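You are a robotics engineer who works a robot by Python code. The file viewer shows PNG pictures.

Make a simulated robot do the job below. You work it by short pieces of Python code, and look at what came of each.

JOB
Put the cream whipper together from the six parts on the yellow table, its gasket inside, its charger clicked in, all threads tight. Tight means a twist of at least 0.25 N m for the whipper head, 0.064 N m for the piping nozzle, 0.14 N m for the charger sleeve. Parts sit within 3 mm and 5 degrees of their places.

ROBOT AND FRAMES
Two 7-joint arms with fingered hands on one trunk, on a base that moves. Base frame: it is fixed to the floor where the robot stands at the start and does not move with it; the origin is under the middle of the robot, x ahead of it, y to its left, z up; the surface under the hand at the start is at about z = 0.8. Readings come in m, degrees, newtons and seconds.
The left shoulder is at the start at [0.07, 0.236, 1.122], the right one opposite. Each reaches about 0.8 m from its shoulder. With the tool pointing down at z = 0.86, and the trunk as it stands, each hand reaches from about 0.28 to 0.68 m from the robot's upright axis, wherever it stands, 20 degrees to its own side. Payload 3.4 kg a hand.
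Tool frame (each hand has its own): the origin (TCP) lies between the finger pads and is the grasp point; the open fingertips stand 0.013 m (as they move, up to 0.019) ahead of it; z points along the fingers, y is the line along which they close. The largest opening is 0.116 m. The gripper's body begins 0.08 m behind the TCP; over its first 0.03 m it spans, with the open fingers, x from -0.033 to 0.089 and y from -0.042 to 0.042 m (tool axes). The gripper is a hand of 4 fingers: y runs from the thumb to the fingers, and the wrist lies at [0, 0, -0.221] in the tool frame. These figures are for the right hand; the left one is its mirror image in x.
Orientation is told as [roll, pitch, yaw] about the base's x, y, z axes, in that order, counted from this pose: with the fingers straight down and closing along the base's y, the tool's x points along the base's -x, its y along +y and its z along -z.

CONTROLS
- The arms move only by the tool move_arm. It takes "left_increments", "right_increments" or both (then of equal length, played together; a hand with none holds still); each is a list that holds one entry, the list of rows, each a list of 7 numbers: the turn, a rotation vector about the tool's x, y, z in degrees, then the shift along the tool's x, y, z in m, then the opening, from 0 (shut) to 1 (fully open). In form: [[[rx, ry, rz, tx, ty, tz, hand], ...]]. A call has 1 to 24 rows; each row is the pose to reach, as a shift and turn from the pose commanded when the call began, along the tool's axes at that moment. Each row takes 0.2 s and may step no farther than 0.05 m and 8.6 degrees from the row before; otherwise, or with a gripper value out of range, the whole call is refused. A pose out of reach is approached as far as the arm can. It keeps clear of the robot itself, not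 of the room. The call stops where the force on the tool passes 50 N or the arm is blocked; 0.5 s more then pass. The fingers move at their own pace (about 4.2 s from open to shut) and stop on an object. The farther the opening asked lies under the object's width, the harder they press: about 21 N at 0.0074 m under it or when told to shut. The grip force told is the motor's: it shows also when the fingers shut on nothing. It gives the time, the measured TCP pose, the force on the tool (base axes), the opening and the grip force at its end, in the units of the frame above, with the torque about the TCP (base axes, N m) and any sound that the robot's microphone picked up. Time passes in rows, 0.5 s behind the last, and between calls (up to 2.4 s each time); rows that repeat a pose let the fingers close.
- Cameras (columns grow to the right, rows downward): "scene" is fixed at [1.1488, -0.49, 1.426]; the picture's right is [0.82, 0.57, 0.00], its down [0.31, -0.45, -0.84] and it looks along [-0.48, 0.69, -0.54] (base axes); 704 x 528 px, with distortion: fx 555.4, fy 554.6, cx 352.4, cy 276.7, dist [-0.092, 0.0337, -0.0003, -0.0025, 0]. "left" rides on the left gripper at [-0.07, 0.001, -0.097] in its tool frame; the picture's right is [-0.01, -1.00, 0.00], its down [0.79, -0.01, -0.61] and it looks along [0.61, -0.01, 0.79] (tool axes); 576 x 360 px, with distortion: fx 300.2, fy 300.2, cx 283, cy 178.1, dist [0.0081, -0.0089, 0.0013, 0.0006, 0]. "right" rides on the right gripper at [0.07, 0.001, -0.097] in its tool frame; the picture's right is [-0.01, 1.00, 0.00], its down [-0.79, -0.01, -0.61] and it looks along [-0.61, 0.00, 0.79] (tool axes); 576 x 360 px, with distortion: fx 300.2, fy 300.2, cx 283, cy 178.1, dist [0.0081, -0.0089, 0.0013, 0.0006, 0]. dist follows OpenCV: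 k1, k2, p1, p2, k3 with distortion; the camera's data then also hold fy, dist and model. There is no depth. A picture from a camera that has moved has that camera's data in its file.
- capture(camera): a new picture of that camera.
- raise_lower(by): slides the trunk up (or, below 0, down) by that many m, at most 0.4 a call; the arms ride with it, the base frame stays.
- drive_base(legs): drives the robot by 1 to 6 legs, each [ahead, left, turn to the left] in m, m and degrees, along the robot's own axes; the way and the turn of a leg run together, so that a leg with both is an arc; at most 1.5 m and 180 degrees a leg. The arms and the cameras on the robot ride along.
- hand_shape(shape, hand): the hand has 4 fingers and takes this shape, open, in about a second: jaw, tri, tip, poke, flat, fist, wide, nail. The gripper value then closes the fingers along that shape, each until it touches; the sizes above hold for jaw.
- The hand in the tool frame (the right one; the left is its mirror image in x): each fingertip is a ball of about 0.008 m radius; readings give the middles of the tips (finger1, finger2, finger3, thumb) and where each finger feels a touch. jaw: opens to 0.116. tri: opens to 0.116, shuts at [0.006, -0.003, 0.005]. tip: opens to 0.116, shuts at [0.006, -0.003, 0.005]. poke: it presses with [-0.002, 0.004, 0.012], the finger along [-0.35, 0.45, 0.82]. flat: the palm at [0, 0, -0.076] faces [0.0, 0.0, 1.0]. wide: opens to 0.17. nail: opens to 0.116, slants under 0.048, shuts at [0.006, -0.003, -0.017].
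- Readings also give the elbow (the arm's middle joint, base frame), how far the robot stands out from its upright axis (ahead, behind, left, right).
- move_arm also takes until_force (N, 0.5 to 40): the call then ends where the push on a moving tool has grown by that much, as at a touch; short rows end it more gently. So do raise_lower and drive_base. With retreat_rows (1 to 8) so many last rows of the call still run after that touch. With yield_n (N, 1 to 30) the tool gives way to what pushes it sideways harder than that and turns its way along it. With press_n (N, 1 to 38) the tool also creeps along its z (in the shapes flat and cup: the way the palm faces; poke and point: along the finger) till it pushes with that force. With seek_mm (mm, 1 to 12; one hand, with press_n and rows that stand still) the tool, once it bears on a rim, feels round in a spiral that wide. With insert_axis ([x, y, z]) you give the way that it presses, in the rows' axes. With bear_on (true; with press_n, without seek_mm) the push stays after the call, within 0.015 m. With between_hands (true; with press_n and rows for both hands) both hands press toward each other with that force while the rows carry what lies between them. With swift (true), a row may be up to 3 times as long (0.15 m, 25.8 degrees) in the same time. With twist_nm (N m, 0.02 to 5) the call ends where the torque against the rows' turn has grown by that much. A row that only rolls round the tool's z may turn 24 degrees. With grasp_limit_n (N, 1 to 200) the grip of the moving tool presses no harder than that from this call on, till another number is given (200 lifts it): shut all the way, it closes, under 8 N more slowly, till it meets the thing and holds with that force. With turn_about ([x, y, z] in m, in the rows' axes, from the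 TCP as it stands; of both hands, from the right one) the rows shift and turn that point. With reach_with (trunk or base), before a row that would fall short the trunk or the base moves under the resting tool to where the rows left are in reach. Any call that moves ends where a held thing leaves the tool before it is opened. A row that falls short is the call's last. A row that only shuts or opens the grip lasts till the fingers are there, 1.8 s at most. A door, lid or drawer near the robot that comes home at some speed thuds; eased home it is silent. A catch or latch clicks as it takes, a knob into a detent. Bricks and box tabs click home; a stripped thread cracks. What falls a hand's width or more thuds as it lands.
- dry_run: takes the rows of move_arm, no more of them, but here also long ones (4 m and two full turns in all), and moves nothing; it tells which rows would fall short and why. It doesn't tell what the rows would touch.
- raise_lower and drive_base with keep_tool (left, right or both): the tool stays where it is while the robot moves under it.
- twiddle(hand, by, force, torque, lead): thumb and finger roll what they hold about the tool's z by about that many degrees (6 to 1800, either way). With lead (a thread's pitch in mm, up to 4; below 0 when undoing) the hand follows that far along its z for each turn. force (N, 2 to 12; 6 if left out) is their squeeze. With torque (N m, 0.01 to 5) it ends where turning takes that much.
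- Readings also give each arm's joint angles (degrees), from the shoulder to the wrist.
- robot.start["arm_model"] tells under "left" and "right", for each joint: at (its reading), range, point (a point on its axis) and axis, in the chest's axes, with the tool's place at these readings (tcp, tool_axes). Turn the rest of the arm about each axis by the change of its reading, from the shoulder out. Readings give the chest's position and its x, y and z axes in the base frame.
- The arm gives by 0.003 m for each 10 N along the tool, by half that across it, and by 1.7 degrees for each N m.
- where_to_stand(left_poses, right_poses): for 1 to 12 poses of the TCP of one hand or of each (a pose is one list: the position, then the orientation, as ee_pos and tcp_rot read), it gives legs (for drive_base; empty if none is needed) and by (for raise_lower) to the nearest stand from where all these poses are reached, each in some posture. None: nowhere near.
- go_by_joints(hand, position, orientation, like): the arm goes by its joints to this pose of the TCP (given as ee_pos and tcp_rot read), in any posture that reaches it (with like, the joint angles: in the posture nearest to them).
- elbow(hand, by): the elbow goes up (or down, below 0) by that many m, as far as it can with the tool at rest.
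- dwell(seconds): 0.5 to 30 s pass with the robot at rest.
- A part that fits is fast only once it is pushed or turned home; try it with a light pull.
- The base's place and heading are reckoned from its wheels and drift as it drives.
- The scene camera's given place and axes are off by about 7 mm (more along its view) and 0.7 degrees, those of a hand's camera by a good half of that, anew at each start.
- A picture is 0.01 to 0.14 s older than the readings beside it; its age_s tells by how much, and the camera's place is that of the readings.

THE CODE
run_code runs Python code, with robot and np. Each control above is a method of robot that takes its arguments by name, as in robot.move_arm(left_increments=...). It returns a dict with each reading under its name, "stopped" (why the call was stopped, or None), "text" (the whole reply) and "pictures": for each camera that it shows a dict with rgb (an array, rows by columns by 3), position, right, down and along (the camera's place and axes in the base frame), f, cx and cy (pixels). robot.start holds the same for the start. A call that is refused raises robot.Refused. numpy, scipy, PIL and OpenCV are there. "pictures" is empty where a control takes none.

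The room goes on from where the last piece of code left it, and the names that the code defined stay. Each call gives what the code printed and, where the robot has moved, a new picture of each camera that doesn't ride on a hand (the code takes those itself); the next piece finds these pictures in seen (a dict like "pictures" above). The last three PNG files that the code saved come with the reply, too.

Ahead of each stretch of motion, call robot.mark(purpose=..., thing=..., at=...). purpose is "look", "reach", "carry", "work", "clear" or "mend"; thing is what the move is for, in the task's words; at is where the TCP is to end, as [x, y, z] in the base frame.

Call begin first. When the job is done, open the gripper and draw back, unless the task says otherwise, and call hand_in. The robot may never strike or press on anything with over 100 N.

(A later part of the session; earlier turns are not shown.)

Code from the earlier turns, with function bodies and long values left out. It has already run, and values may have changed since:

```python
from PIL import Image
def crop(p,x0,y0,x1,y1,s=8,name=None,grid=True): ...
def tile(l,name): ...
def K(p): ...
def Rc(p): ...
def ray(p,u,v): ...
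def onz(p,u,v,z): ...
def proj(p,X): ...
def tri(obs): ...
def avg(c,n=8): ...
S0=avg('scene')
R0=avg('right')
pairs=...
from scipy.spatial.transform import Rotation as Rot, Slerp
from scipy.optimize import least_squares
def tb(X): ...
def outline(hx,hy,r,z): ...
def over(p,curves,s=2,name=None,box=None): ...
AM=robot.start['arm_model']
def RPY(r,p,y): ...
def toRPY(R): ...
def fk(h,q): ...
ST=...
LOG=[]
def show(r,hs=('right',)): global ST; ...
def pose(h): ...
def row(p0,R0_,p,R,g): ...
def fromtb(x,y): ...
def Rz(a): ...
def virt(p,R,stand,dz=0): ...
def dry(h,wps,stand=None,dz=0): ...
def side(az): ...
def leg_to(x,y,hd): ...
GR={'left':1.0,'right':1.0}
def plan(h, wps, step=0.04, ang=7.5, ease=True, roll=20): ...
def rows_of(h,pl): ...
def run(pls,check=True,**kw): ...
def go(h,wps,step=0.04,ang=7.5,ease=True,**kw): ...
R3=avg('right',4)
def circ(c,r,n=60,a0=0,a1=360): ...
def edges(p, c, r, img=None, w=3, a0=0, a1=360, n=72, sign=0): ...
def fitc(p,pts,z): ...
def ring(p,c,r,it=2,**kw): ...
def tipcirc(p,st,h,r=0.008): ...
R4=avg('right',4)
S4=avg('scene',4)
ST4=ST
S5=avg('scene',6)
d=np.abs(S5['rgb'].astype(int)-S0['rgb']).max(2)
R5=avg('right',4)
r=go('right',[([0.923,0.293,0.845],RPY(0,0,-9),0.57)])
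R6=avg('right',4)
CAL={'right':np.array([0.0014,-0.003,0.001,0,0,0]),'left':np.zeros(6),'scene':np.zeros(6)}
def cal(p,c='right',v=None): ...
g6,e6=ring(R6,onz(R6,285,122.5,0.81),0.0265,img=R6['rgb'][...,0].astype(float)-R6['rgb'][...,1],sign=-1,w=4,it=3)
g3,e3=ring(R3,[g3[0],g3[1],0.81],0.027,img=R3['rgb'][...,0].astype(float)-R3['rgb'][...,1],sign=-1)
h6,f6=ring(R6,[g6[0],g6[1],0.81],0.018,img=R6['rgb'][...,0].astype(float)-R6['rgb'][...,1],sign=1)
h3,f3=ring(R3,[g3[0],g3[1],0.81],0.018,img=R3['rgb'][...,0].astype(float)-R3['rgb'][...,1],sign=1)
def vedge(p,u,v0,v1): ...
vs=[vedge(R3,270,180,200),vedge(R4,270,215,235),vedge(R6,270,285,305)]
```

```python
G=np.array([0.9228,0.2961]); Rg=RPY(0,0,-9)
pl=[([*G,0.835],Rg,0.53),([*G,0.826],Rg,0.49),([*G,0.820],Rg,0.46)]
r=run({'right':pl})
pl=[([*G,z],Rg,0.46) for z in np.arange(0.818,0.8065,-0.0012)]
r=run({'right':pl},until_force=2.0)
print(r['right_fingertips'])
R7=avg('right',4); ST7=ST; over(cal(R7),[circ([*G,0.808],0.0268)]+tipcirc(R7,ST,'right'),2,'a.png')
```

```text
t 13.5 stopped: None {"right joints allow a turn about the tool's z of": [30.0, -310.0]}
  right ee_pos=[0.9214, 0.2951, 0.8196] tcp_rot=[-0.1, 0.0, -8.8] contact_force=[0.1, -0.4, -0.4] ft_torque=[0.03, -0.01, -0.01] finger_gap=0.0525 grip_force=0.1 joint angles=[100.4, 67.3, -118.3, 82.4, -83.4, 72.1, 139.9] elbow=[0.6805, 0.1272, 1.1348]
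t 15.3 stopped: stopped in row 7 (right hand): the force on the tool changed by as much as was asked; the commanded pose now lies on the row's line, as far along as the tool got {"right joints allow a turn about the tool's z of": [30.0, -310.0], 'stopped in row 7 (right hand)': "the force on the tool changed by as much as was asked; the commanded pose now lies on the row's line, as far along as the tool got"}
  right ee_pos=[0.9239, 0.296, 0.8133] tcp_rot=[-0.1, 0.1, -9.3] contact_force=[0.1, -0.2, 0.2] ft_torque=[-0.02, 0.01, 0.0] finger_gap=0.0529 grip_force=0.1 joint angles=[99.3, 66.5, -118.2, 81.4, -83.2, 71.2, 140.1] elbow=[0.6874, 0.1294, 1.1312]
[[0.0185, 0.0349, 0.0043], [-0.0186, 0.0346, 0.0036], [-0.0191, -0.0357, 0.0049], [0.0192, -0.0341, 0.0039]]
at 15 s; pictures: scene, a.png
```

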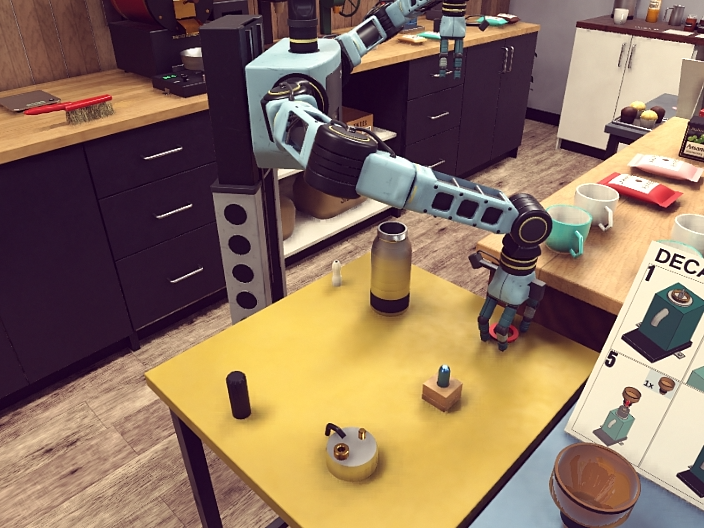

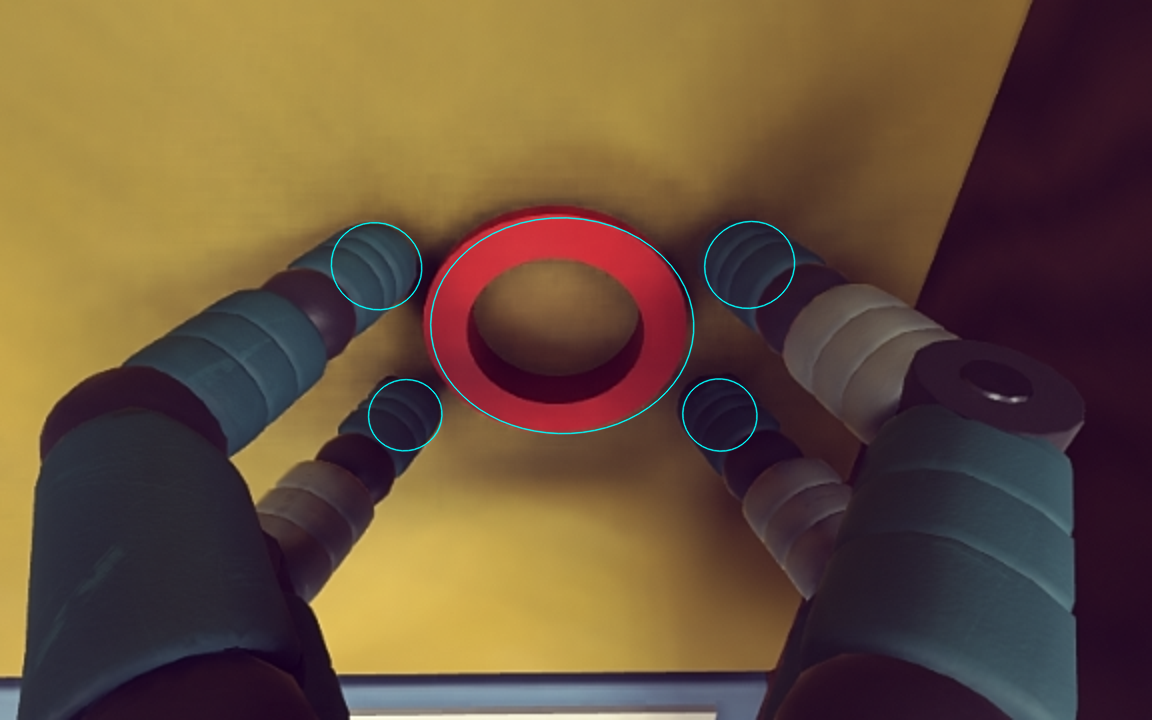

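```python
def rel(h,rows,**kw):
    r=show(robot.move_arm(**{h+'_increments':[[[float(x) for x in w] for w in rows]]},**kw),(h,)); GR[h]=rows[-1][6]; return r
r=rel('right',[[0,0,0,0,0,0.0007,0.0]]*4,grasp_limit_n=8)
print(r['right_fingertips'])
R8=avg('right',4); ST8=ST; over(cal(R8),tipcirc(R8,ST,'right'),2,'a.png')
if 0.036<r['right_finger_gap']<0.056:
    robot.mark(purpose='carry',thing='gasket',at=[0.708,0.258,0.975])
    r=go('right',[([0.922,0.296,0.835],Rg,0),([0.90,0.293,0.90],Rg,0)],step=0.025)
    print(r['right_fingertips'])
    R9=avg('right',4); ST9=ST; S9=avg('scene',4); over(cal(R9),tipcirc(R9,ST,'right'),2,'b.png'); crop(S9,460,250,540,320,10,'c.png')
```

```text
t 17.2 stopped: None {'left_mean force': [0.4, 0.15, 0.15], 'right_mean force': [0.19, 0.59, 1.42], 'right_touch': [[0.0162, 0.0228, 0.0051], [-0.0166, 0.0216, 0.0065], [-0.0147, -0.0192, 0.0047], [0.017, -0.02, 0.004]], "right joints allow a turn about the tool's z of": [30.0, -310.0]}
  right ee_pos=[0.9237, 0.2964, 0.8134] tcp_rot=[-0.1, 0.1, -9.3] contact_force=[-0.6, 0.6, 1.7] ft_torque=[0.05, -0.04, 0.0] finger_gap=0.0359 grip_force=7.7 joint angles=[99.3, 66.5, -118.2, 81.4, -83.2, 71.1, 140.1] elbow=[0.6874, 0.1294, 1.1312]
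[[0.0191, 0.0255, 0.0039], [-0.0191, 0.026, 0.004], [-0.0187, -0.0232, 0.0039], [0.0192, -0.0248, 0.0046]]
at 17 s; pictures: scene, a.png
```

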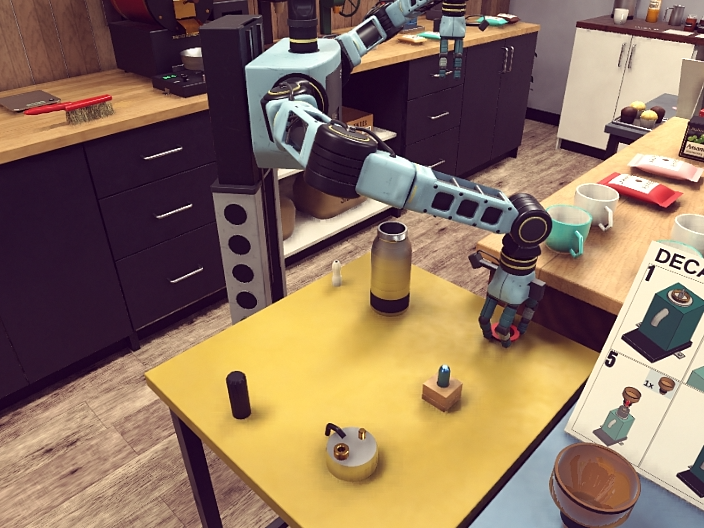

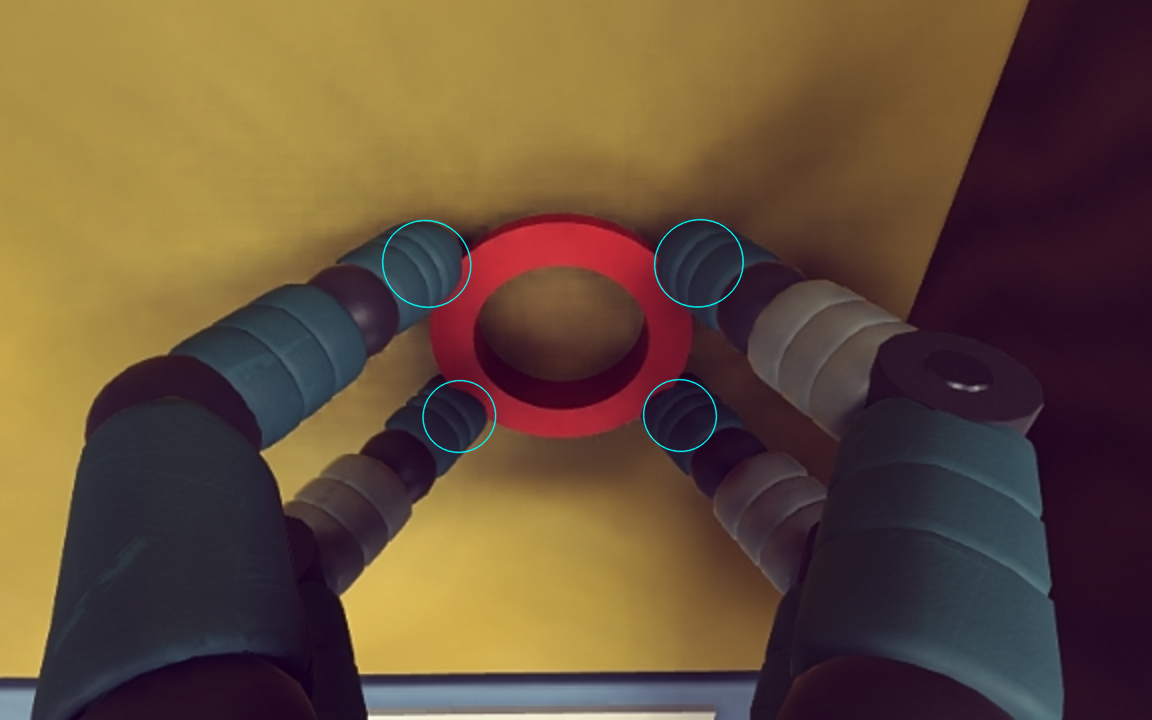

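```python
robot.mark(purpose='carry',thing='gasket',at=[0.708,0.26,0.975])
r=go('right',[([0.922,0.296,0.85],Rg,0),([0.88,0.29,0.96],RPY(0,0,0),0),([0.79,0.275,1.03],RPY(0,0,18),0),([0.708,0.26,1.04],RPY(0,0,35),0)],step=0.03)
print(r['right_fingertips'],r['chest position'])
R9=avg('right',4); ST9=ST; S9=avg('scene',4); over(cal(R9),[circ([0.708,0.26,0.967],0.026)],2,'b.png'); over(S9,tipcirc(S9,ST,'right'),8,'c.png',(345,155,445,255))
```

```text
t 20.4 stopped: None {'right_touch': [[0.015, 0.0221, 0.0036], [-0.0161, 0.0208, 0.0039], [-0.0144, -0.0191, 0.003], [0.0171, -0.0205, 0.0044]], "right joints allow a turn about the tool's z of": [50.0, -290.0]}
  right ee_pos=[0.7066, 0.2598, 1.036] tcp_rot=[-0.3, 0.0, 35.1] contact_force=[0.6, 0.4, -0.4] ft_torque=[-0.02, -0.03, -0.01] finger_gap=0.0361 grip_force=7.7 joint angles=[110.8, 100.1, -79.0, 132.5, -70.5, 115.3, 119.4] elbow=[0.5667, 0.0299, 1.1219]
[[0.0191, 0.0255, 0.0039], [-0.0191, 0.026, 0.004], [-0.0187, -0.0232, 0.0039], [0.0192, -0.0248, 0.0046]] [0.2833, 0.4564, 1.1223]
at 20 s; pictures: scene, b.png, c.png
```

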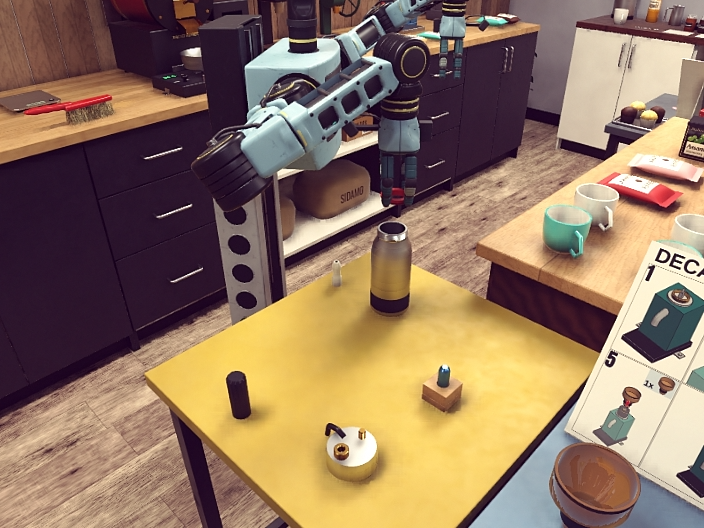

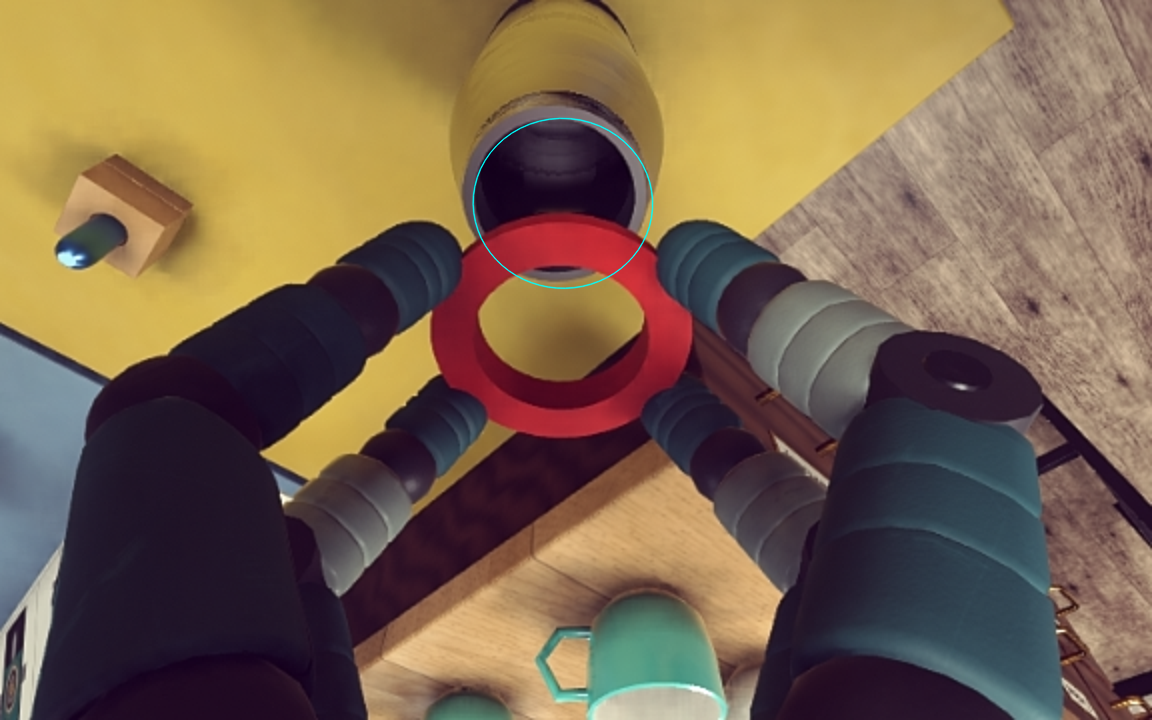

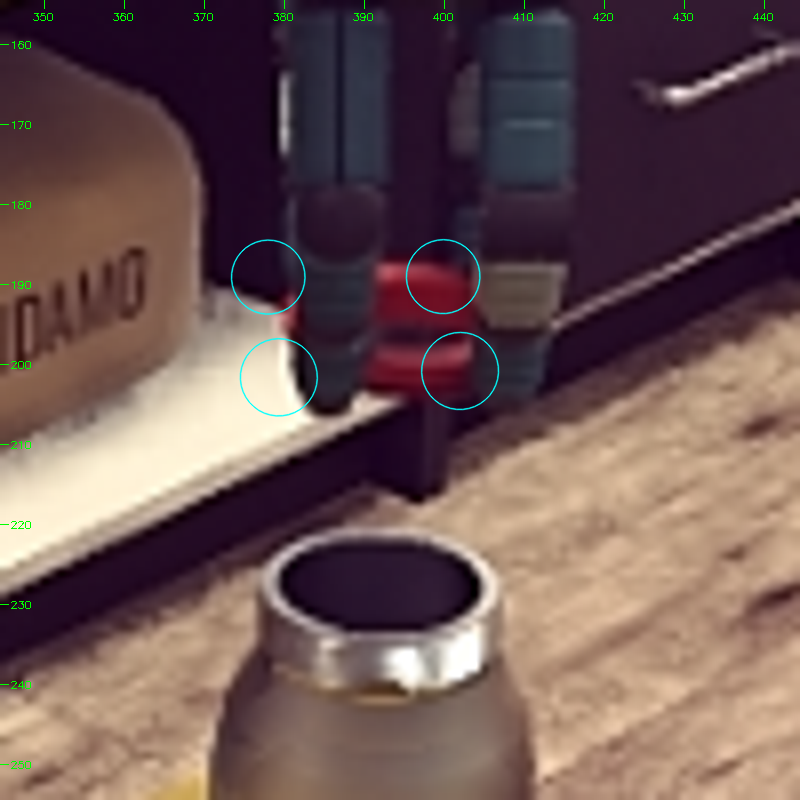

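```python
p=cal(R9); c0=onz(p,277.5,96.5,0.967); print(c0)
mi,ei=ring(p,c0,0.022,a0=35+180-100,a1=35+180+100,sign=1,it=3); print(mi)
mo,eo=ring(p,[mi[0],mi[1],0.967],0.0267,a0=35+180-105,a1=35+180+105,w=2,it=2); print(mo)
ei2=np.r_[ei,edges(p,[mi[0],mi[1],0.967],mi[2],a0=28,a1=45,n=8,sign=1,w=1.5)]
eo2=np.r_[eo,edges(p,[mi[0],mi[1],0.967],mo[2],a0=20,a1=55,n=14,w=2)]
si,es=ring(S9,onz(S9,392,227.5,0.967),0.022,sign=1,w=1.5); uc=proj(S9,[si[0],si[1],0.967])[0]; print(si,uc)
for z in (0.96,0.964,0.967,0.97): print(z,fitc(p,ei2,z),fitc(p,eo2,z),onz(S9,uc[0]-6.1,uc[1]+0.3,z))
pt,Rt=pose('right'); zg=pt[2]-0.003
gi,egi=ring(p,[pt[0],pt[1],zg],0.0178,a0=35+180-60,a1=35+180+60,it=1,w=4)
red=R8['rgb'][...,0].astype(float)-R8['rgb'][...,1]; p8=cal(R8); t8=np.array(ST8['right_ee_pos'])
g8,e8=ring(p8,[t8[0],t8[1],0.809],0.0178,img=red,sign=1,it=3,w=4)
for z in (0.807,0.809,0.811): f=fitc(p8,e8,z); print(z,f,RPY(*ST8['right_tcp_rot']).T@(np.r_[f[:2],z]-t8))
over(p,[circ([mi[0],mi[1],0.967],mi[2]),circ([mo[0],mo[1],0.967],mo[2])],6,'a.png',(205,30,355,225))
```

```text
[0.7049 0.2557 0.967 ]
[0.707  0.2566 0.0231 0.    ]
[0.7072 0.2568 0.0266 0.0001]
[0.7092 0.2676 0.0226 0.0003] [392.1316 227.6001]
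0.96 [0.7095 0.2582 0.0241 0.0001] [0.7096 0.2582 0.0276 0.0001] [0.6941 0.2719 0.96  ]
0.964 [0.7081 0.2573 0.0235 0.0001] [0.7081 0.2573 0.0269 0.0001] [0.698  0.2654 0.964 ]
0.967 [0.707  0.2566 0.0231 0.0001] [0.707  0.2567 0.0265 0.0001] [0.7009 0.2605 0.967 ]
0.97 [0.7059 0.256  0.0227 0.    ] [0.706  0.256  0.026  0.0001] [0.7038 0.2556 0.97  ]
0.807 [0.9245 0.2962 0.0184 0.    ] [-0.0009 -0.0001  0.0064]
0.809 [0.9231 0.2965 0.018  0.    ] [ 0.0006 -0.      0.0044]
0.811 [0.9217 0.2967 0.0176 0.    ] [ 0.002  -0.      0.0024]
at 20 s; pictures: a.png
```

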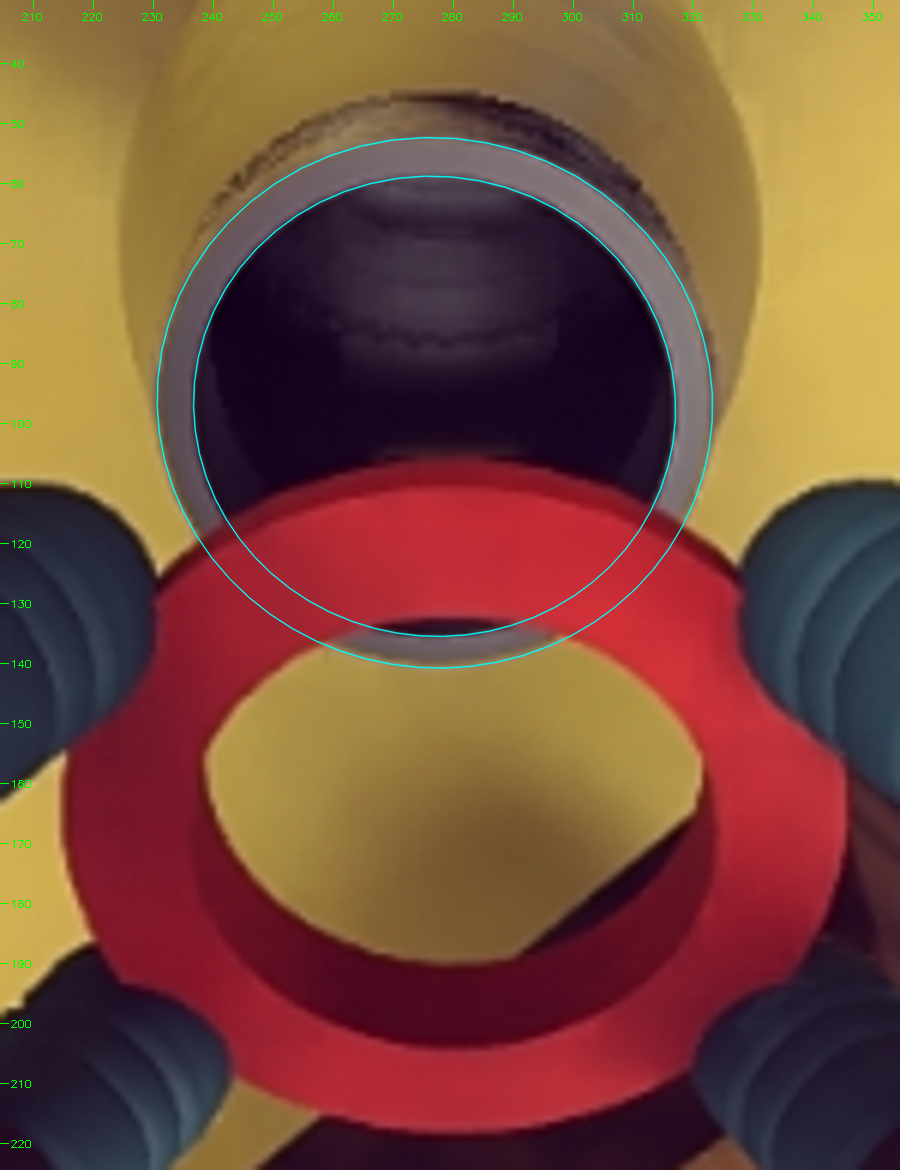

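```python
M=np.array([0.7063,0.2562]); Rm=RPY(0,0,35)
r=go('right',[([0.7062,0.2563,0.989],Rm,0)],step=0.02)
R10=avg('right',4); ST10=ST; S10=avg('scene',4); p=cal(R10); print(r['chest position'])
tile([over(p,[circ([*M,0.969],0.0228),circ([*M,0.969],0.0262)],5,None,(205,80,355,225)), over(S10,[],8,None,(355,180,435,260))],'a.png')
```

```text
t 21.7 stopped: None {'right_touch': [[0.0156, 0.0213, 0.0027], [-0.0162, 0.0213, 0.0042], [-0.015, -0.0188, 0.0035], [0.017, -0.0203, 0.0034]], "right joints allow a turn about the tool's z of": [50.0, -290.0]}
  right ee_pos=[0.7054, 0.2556, 0.9901] tcp_rot=[0.2, 0.1, 35.0] contact_force=[-0.2, 0.2, 0.3] ft_torque=[-0.03, -0.03, 0.01] finger_gap=0.0361 grip_force=8.1 joint angles=[105.8, 106.0, -83.4, 136.8, -76.4, 107.9, 115.7] elbow=[0.5398, 0.0188, 1.1133]
[0.283, 0.4563, 1.1224]
at 22 s; pictures: scene, a.png
```

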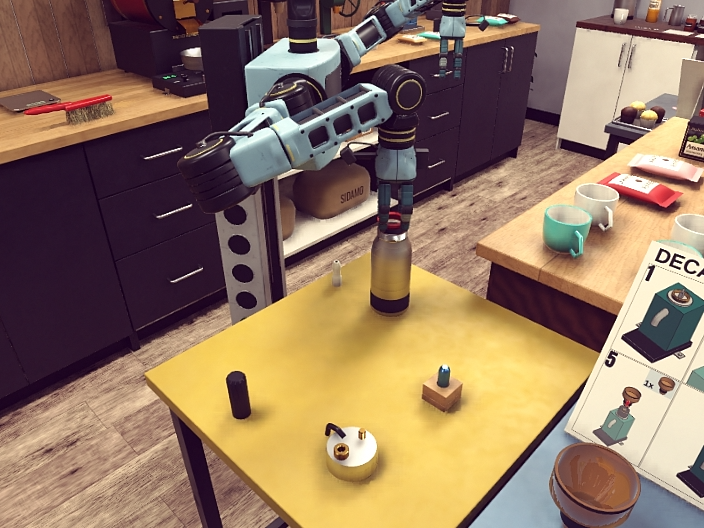

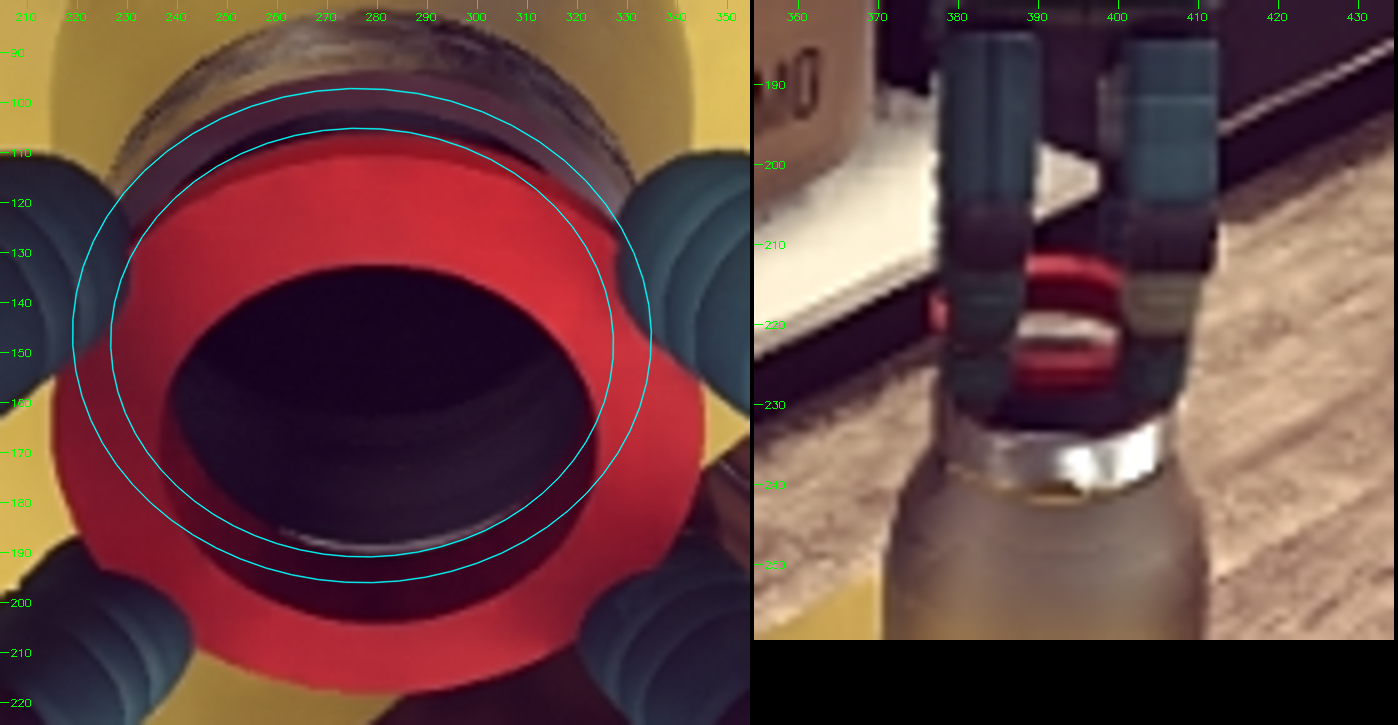

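```python
rows=[[0,0,0,-0.0006,-0.0005,d,0] for d in np.arange(0.003,0.0215,0.0013)]
r=rel('right',rows,until_force=2.5)
R11=avg('right',4); ST11=ST; S11=avg('scene',4); p=cal(R11)
tile([over(p,[],5,None,(205,80,355,225)), over(S11,[],8,None,(355,180,435,260))],'a.png')
```

```text
t 24.8 stopped: stopped in row 13 (right hand): the force on the tool changed by as much as was asked; the commanded pose now lies on the row's line, as far along as the tool got {'right_touch': [[0.0149, 0.022, 0.0049], [-0.0163, 0.021, 0.0042], [-0.0149, -0.0188, 0.0047], [0.0159, -0.0197, 0.0044]], "right joints allow a turn about the tool's z of": [50.0, -280.0], 'stopped in row 13 (right hand)': "the force on the tool changed by as much as was asked; the commanded pose now lies on the row's line, as far along as the tool got"}
  right ee_pos=[0.7054, 0.2554, 0.9779] tcp_rot=[0.1, 0.1, 35.0] contact_force=[0.3, -0.6, 1.2] ft_torque=[-0.02, -0.04, 0.0] finger_gap=0.036 grip_force=8.1 joint angles=[104.1, 106.8, -84.6, 137.7, -78.4, 105.6, 115.3] elbow=[0.5354, 0.0152, 1.1117]
at 25 s; pictures: scene, a.png
```

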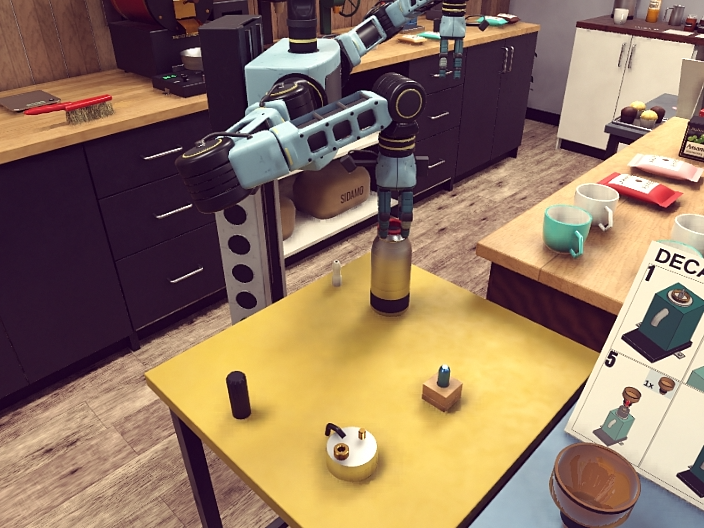

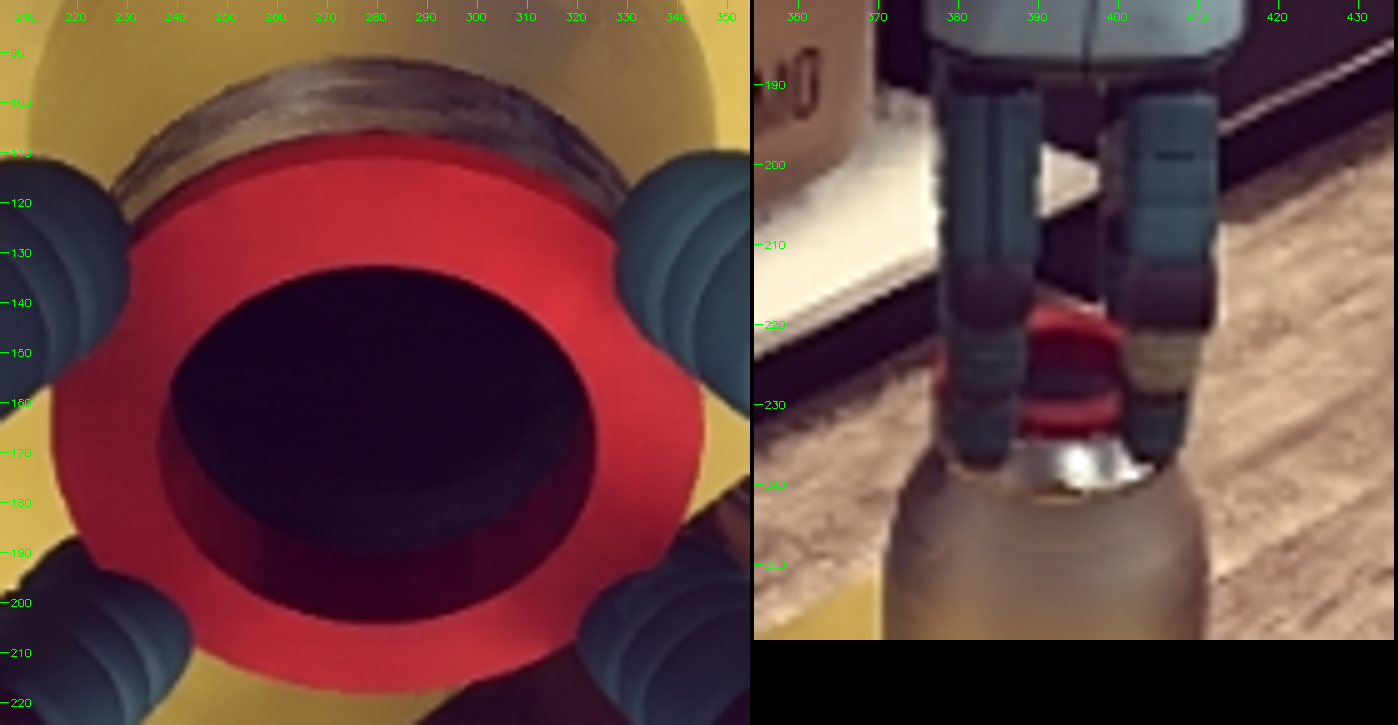

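```python
robot.mark(purpose='clear',thing='gasket',at=[0.705,0.255,1.098])
r=rel('right',[[0,0,0,0,0,0,0.52]])
r=show(robot.raise_lower(by=0.12))
R12=avg('right',4); ST12=ST; S12=avg('scene',6); p=cal(R12)
over(p,[],2,'b.png')
tile([over(p,[],6,None,(225,20,335,130)), over(S12,[],10,None,(365,205,420,260))],'a.png')
```

```text
t 25.9 stopped: None {'left_mean force': [0.12, -0.02, -0.09], 'right_mean force': [-0.06, -0.28, 0.56], "right joints allow a turn about the tool's z of": [50.0, -280.0]}
  right ee_pos=[0.7056, 0.2559, 0.9774] tcp_rot=[0.1, 0.1, 35.0] contact_force=[0.8, -0.5, -0.3] ft_torque=[0.05, 0.0, 0.02] finger_gap=0.0599 grip_force=0.0 joint angles=[104.0, 106.8, -84.7, 137.7, -78.4, 105.4, 115.2] elbow=[0.5354, 0.0152, 1.1117]
t 27.9 stopped: None {}
  right ee_pos=[0.7063, 0.2562, 1.0959] tcp_rot=[0.3, 0.2, 35.1] contact_force=[0.3, 0.2, 1.0] ft_torque=[-0.02, -0.02, 0.01] finger_gap=0.0599 grip_force=0.1 joint angles=[104.6, 107.0, -85.9, 137.8, -79.0, 105.2, 115.0] elbow=[0.5361, 0.0168, 1.2333]
at 28 s; pictures: scene, b.png, a.png
```

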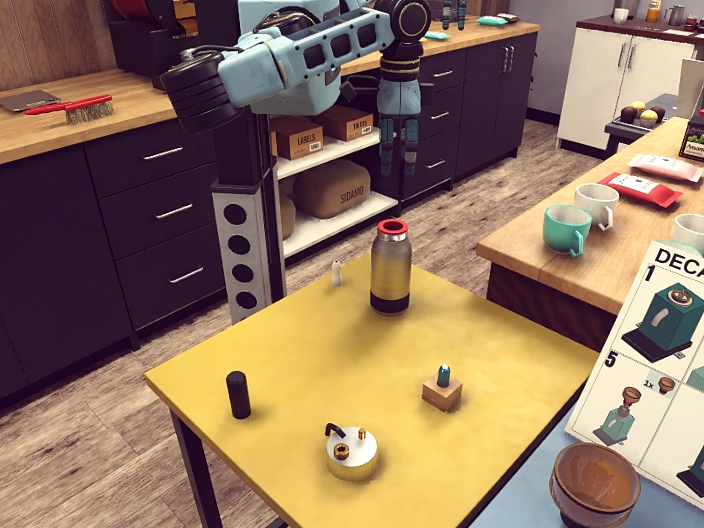

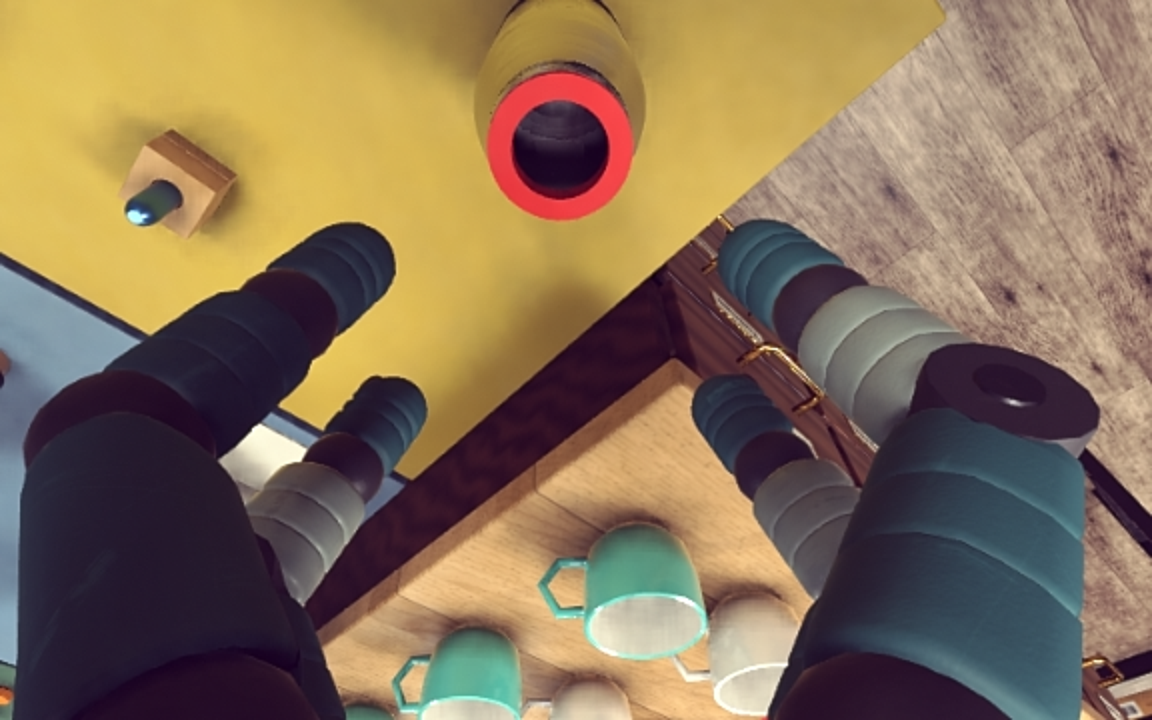

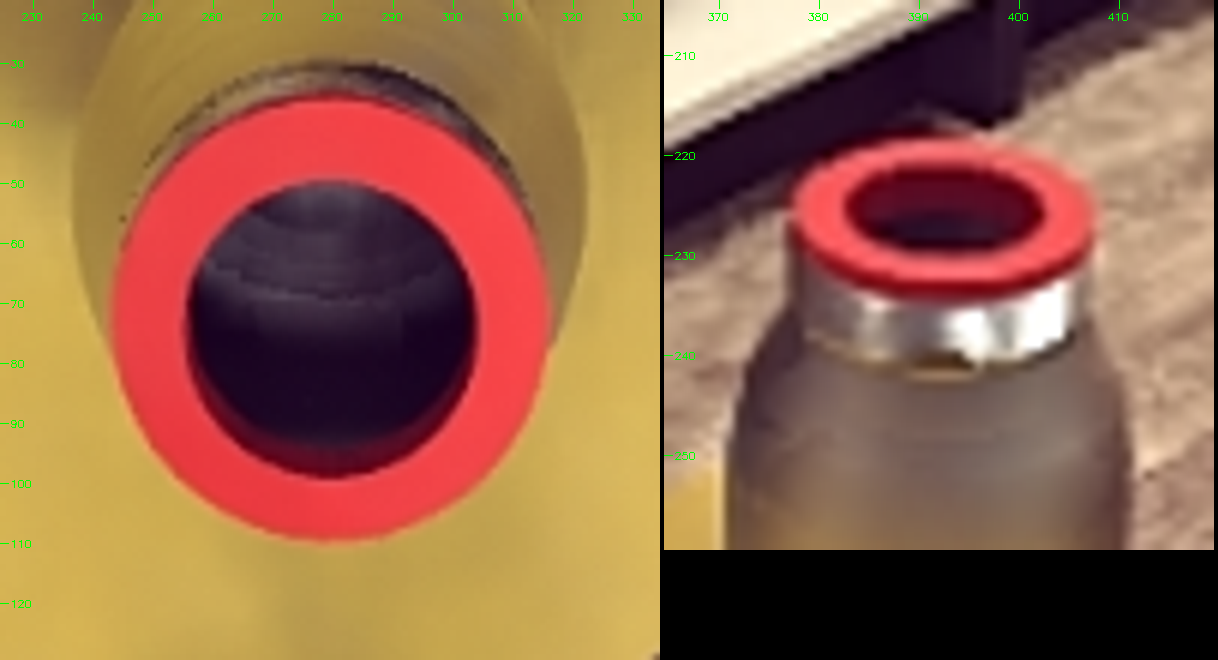

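```python
R0c=cal(R0)
for k,(a,b) in {**pairs,'levbase':((343.5,436.3),(282.2,192.5)),'levtip':((326.8,433.8),(284.5,171.5)),'levknee':((329,424.5),(284.5,174))}.items(): print(k,*tri([(S0,a[0]-5,a[1]),(R0c,*b)]))
W2=[*fromtb(-0.285,0.39),11.0]; print(W2)
print('R'); dry('right',[([0.80,-0.08,0.98],RPY(0,0,90)),([0.86,-0.085,0.90],RPY(0,0,170)),([0.86,-0.085,0.82],RPY(0,0,170)),([0.84,0,1.0],RPY(0,0,190)),([0.706,0.256,1.03],RPY(0,0,280)),([0.706,0.256,0.98],RPY(0,0,290)),([0.706,0.256,0.98],RPY(0,0,160)),([0.706,0.256,0.98],RPY(0,0,10))],W2)
B=np.array([0.706,0.256,0.8])
for az in (-60,-70):
    Rs=side(az); g=B+[0,0,0.06]
    print('L',az); dry('left',[([0.68,0.55,1.10],RPY(0,-45,0)@Rz(-70)),([0.68,0.42,0.95],side(-30)),(g-0.09*Rs[:,2]+[0,0,0.01],Rs),(g,Rs)],W2)
    print('L2',az); dry('left',[([0.62,0.52,1.08],RPY(0,0,90)),([0.66,0.42,0.95],side(-50)),(g-0.09*Rs[:,2]+[0,0,0.01],Rs),(g,Rs)],W2)
```

```text
socket [ 0.8557 -0.1063  0.8467] [array([-0.7,  0.5]), array([0.5, 0.3])]
stud [ 0.8609 -0.0658  0.8491] [array([-0.7,  0.5]), array([0.5, 0.4])]
headtop [ 0.8587 -0.0868  0.8346] [array([-0.7,  0.5]), array([0.5, 0.4])]
noztip [0.5829 0.2502 0.8609] [array([-0.7,  0.8]), array([1.8, 0.8])]
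blkA [0.8796 0.0698 0.8376] [array([-0.6,  0.6]), array([0.5, 0.4])]
blkB [0.9216 0.063  0.8375] [array([-0.5,  0.6]), array([0.5, 0.4])]
sleevetop [ 0.6715 -0.1085  0.8793] [array([-0.6,  0.3]), array([0.6, 0.4])]
mouth [0.7079 0.2491 0.9709] [array([-0.9,  1.7]), array([3.1, 1.8])]
chtop [0.904  0.0883 0.867 ] [array([-0.7,  0.8]), array([0.7, 0.6])]
levbase [ 0.8406 -0.0802  0.8362] [array([-0.7,  0.5]), array([0.6, 0.4])]
levtip [ 0.8082 -0.0759  0.8163] [array([-0.6,  0.4]), array([0.5, 0.3])]
levknee [ 0.8067 -0.0731  0.8292] [array([-2.7,  1.8]), array([2.1, 1.4])]
[np.float64(0.2629182642960758), np.float64(0.2986822753685695), 11.0]
R
right hand would fall short: row 5, 6, 7 (row 5: joint 3, 7 at its end (1 is at the shoulder); short by 0.061 m and 57.0 degrees; another posture of the arm reaches the last pose; with reach_with the robot looks for a place from which the rows are in reach)
right fingertips at the last pose, as now bent (base frame): [[0.688, 0.569, 0.976], [0.722, 0.586, 0.977], [0.756, 0.518, 0.977], [0.722, 0.501, 0.978]]
L -60
left hand would fall short: row 2, 3, 4 (row 2: joint 4 at its end (1 is at the shoulder); short by 0.19 m and 97.0 degrees; another posture of the arm reaches the last pose; with reach_with the robot looks for a place from which the rows are in reach)
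left fingertips at the last pose, as now bent (base frame): [[0.769, 0.588, 0.88], [0.769, 0.588, 0.842], [0.678, 0.491, 0.842], [0.678, 0.491, 0.88]]
L2 -60
left hand would fall short: row 2, 3, 4 (row 2: joint 4 at its end (1 is at the shoulder); short by 0.105 m and 99.0 degrees; another posture of the arm reaches the last pose; with reach_with the robot looks for a place from which the rows are in reach)
left fingertips at the last pose, as now bent (base frame): [[0.769, 0.588, 0.88], [0.769, 0.588, 0.842], [0.678, 0.491, 0.842], [0.678, 0.491, 0.88]]
L -70
left hand would fall short: row 2, 3, 4 (row 2: joint 4 at its end (1 is at the shoulder); short by 0.19 m and 97.0 degrees; another posture of the arm reaches the last pose; with reach_with the robot looks for a place from which the rows are in reach)
left fingertips at the last pose, as now bent (base frame): [[0.776, 0.578, 0.88], [0.776, 0.579, 0.842], [0.67, 0.499, 0.842], [0.67, 0.499, 0.88]]
L2 -70
left hand would fall short: row 2, 3, 4 (row 2: joint 4 at its end (1 is at the shoulder); short by 0.105 m and 99.0 degrees; another posture of the arm reaches the last pose; with reach_with the robot looks for a place from which the rows are in reach)
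left fingertips at the last pose, as now bent (base frame): [[0.776, 0.578, 0.88], [0.776, 0.579, 0.842], [0.67, 0.499, 0.842], [0.67, 0.499, 0.88]]
at 28 s; pictures: scene
```

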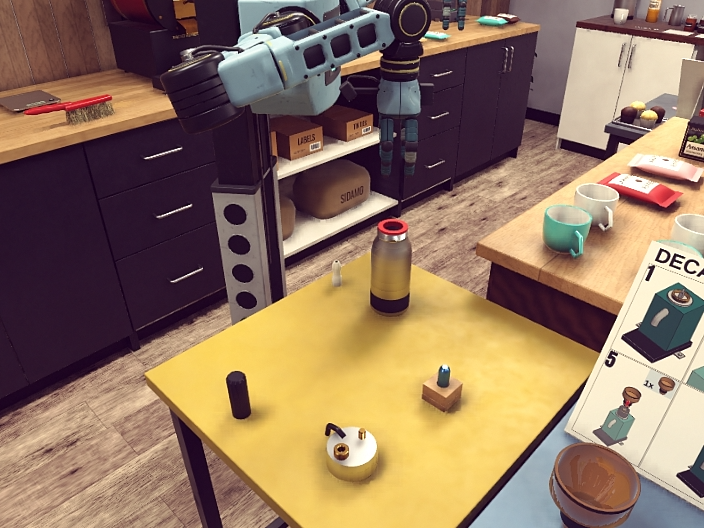

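```python
def chest(stand=None):
    if stand is None: return np.array(ST['chest position']),np.array(ST['chest axes']).T
    return np.array([stand[0],stand[1]+0.001,ST['chest position'][2]]),Rz(stand[2])
def ik(h,p,R,q0,stand=None,w=0.002):
    c,C=chest(stand); pl=C.T@(p-c); Rl=C.T@R; rg=np.array(AM[h]['range'])
    def f(q):
        a,b,_=fk(h,q); return np.r_[(a-pl)*10,Rot.from_matrix(Rl.T@b).as_rotvec(),w*np.radians(q-q0)]
    s=least_squares(f,np.clip(q0,rg[:,0]+1,rg[:,1]-1),bounds=(rg[:,0],rg[:,1])); return s.x,np.linalg.norm(s.fun[:6]),C@fk(h,s.x)[2][3]+c
def fkw(h,q,stand=None):
    c,C=chest(stand); a,b,pts=fk(h,q); u,s,v=np.linalg.svd(C@b); return C@a+c,u@v,pts@C.T+c
np.set_printoptions(precision=3,suppress=True,linewidth=200)
q0=np.array(ST['left_joint angles']); print(q0,fkw('left',q0,W2)[0])
for az in (-55,-70):
    Rs=side(az); g=B+[0,0,0.06]
    for seed in (q0,[40,20,-30,70,-90,50,-90],[30,10,0,80,-90,70,-90],[60,40,-70,70,-120,50,-30],[40,20,-30,70,90,-50,90],[40,20,-30,70,20,50,-150]):
        q,e,el=ik('left',g,Rs,np.array(seed,float),W2); print(az,q.round(0),round(e,4),el)
```

```text
[116.2  67.7 -82.3 112.5 -66.8 114.9 -39.3] [0.575 0.65  1.224]
-55 [  41.   20.  -99.   74. -124.  -33.  -98.] 0.0 [0.439 0.64  1.041]
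-55 [   3.    9.  -42.   86.  -90.   23. -172.] 0.1998 [0.316 0.575 0.974]
-55 [   3.    9.  -42.   86.  -90.   23. -172.] 0.1998 [0.316 0.575 0.974]
-55 [  28.   19.  -80.   74. -155.  -26.  -81.] 0.0 [0.4   0.631 1.012]
-55 [ -3.  -6. -23.  74. 101. -44. -24.] 0.0 [0.305 0.506 0.974]
-55 [   3.    9.  -42.   86.  -90.   23. -172.] 0.1998 [0.316 0.575 0.974]
-70 [  54.   14. -115.   62. -135.  -45.  -74.] 0.0 [0.484 0.623 1.075]
-70 [   9.    6.  -36.   79.  -90.   44. -172.] 0.2488 [0.346 0.567 0.979]
-70 [   9.    6.  -36.   79.  -90.   44. -172.] 0.2488 [0.346 0.567 0.979]
-70 [  44.   17.  -96.   62. -160.  -40.  -63.] 0.0 [0.455 0.628 1.048]
-70 [  9.  -3. -25.  62. 103. -58. -21.] 0.0 [0.358 0.53  0.981]
-70 [   9.    6.  -36.   79.  -90.   44. -172.] 0.2488 [0.346 0.567 0.979]
at 28 s; pictures: none, as the robot has not moved
```

```python
np.set_printoptions(precision=4,suppress=True,linewidth=200)
def unwrap(rows):
    prev=np.zeros(3); out=[]
    for w in rows:
        v=np.array(w[:3]); a=np.linalg.norm(v)
        if a>1e-6: v=min([v/a*(a+360*k) for k in (-2,-1,0,1)],key=lambda c:np.linalg.norm(c-prev))
        prev=v; out.append([float(x) for x in [*v,*w[3:]]])
    return out
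def rows_of(h,pl):
    p0,R0_=pose(h); return unwrap([row(p0,R0_,*w) for w in pl])
def dry(h,wps,stand=None,dz=0):
    if stand is not None: wps=[virt(p,R,stand,dz) for p,R in wps]
    print(robot.dry_run(**{h+'_increments':[rows_of(h,[(p,R,0.7) for p,R in wps])]})['text'].split('\n')[0])
robot.mark(purpose='reach',thing='whipper head',at=[0.859,-0.087,0.825])
r=show(robot.drive_base(legs=[leg_to(*W2)]),('left','right')); print(r['robot x, y, heading'],r['chest position'])
R13=avg('right',4); ST13=ST; S13=avg('scene',4); L13=avg('left',4)
over(cal(R13),[circ([0.8587,-0.0868,0.834],0.0345)],2,'a.png')
dry('right',[([0.80,-0.08,0.98],RPY(0,0,90)),([0.86,-0.085,0.90],RPY(0,0,170)),([0.86,-0.085,0.82],RPY(0,0,170)),([0.84,0,1.0],RPY(0,0,190)),([0.706,0.256,1.03],RPY(0,0,280)),([0.706,0.256,0.98],RPY(0,0,315)),([0.706,0.256,0.98],RPY(0,0,160)),([0.706,0.256,0.98],RPY(0,0,5))])
Rs=side(-72); g=B+[0,0,0.06]; q0=np.array(ST['left_joint angles'])
qg,e,el=ik('left',g,Rs,np.array([54,14,-115,62,-135,-45,-74.])); print(qg,e,el)
pre=g-0.085*Rs[:,2]+[0,0,0.015]
qp,e,el=ik('left',pre,Rs,qg); print(qp,e,el)
for s in np.linspace(0,1,11):
    a,b,pts=fkw('left',q0+(qp-q0)*s); print(a,b[:,2],pts[5])
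```

```text
t 29.9 stopped: None {}
  left ee_pos=[0.5836, 0.6391, 1.2233] tcp_rot=[-0.1, 0.1, 9.6] contact_force=[0.2, 0.4, 0.5] ft_torque=[-0.01, -0.03, -0.03] finger_gap=0.1158 grip_force=0.0 joint angles=[116.3, 67.7, -82.2, 112.4, -66.7, 115.1, -39.3] elbow=[0.3622, 0.7986, 1.3067]
  right ee_pos=[0.5987, -0.0271, 1.0973] tcp_rot=[0.2, -0.2, 16.7] contact_force=[-0.4, -0.4, 0.0] ft_torque=[0.0, 0.01, 0.0] finger_gap=0.0599 grip_force=0.2 joint angles=[104.8, 107.1, -85.8, 138.0, -79.1, 105.2, 115.2] elbow=[0.3601, -0.1988, 1.2324]
[0.26, 0.2988, 9.4] [0.2613, 0.2951, 1.2438]
every row is in reach
[  54.9101   15.1924 -116.064    61.8769 -135.9371  -47.2347  -72.2309] 4.783296113534763e-07 [0.4917 0.6201 1.0794]
[  59.0308   30.6955 -119.0077   75.6795 -138.3385  -50.2438  -73.2135] 2.041952291917821e-06 [0.4712 0.6888 1.106 ]
[0.5817 0.6381 1.2241] [ 0.0002  0.0021 -1.    ] [0.5817 0.6376 1.4456]
[0.6547 0.6137 1.1829] [ 0.1366 -0.0963 -0.9859] [0.6244 0.635  1.4013]
[0.7218 0.5944 1.1401] [ 0.2801 -0.1638 -0.9459] [0.6598 0.6306 1.3496]
[0.7793 0.577  1.0966] [ 0.4188 -0.2145 -0.8824] [0.6865 0.6245 1.2921]
[0.8236 0.5578 1.0539] [ 0.5411 -0.2665 -0.7976] [0.7038 0.6168 1.2305]
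[0.8519 0.533  1.0129] [ 0.6353 -0.3371 -0.6948] [0.7111 0.6077 1.1668]
[0.8612 0.5005 0.9747] [ 0.6888 -0.4373 -0.5782] [0.7086 0.5973 1.1027]
[0.8491 0.4603 0.9401] [ 0.6889 -0.5672 -0.4514] [0.6965 0.5859 1.0401]
[0.8141 0.4157 0.9106] [ 0.6255 -0.7138 -0.3151] [0.6755 0.5737 0.9804]
[0.7565 0.3721 0.8882] [ 0.4957 -0.8524 -0.1664] [0.6467 0.5609 0.925 ]
[0.6797 0.3368 0.875 ] [ 0.309  -0.9511  0.    ] [0.6112 0.5475 0.875 ]
at 30 s; pictures: scene, a.png
```

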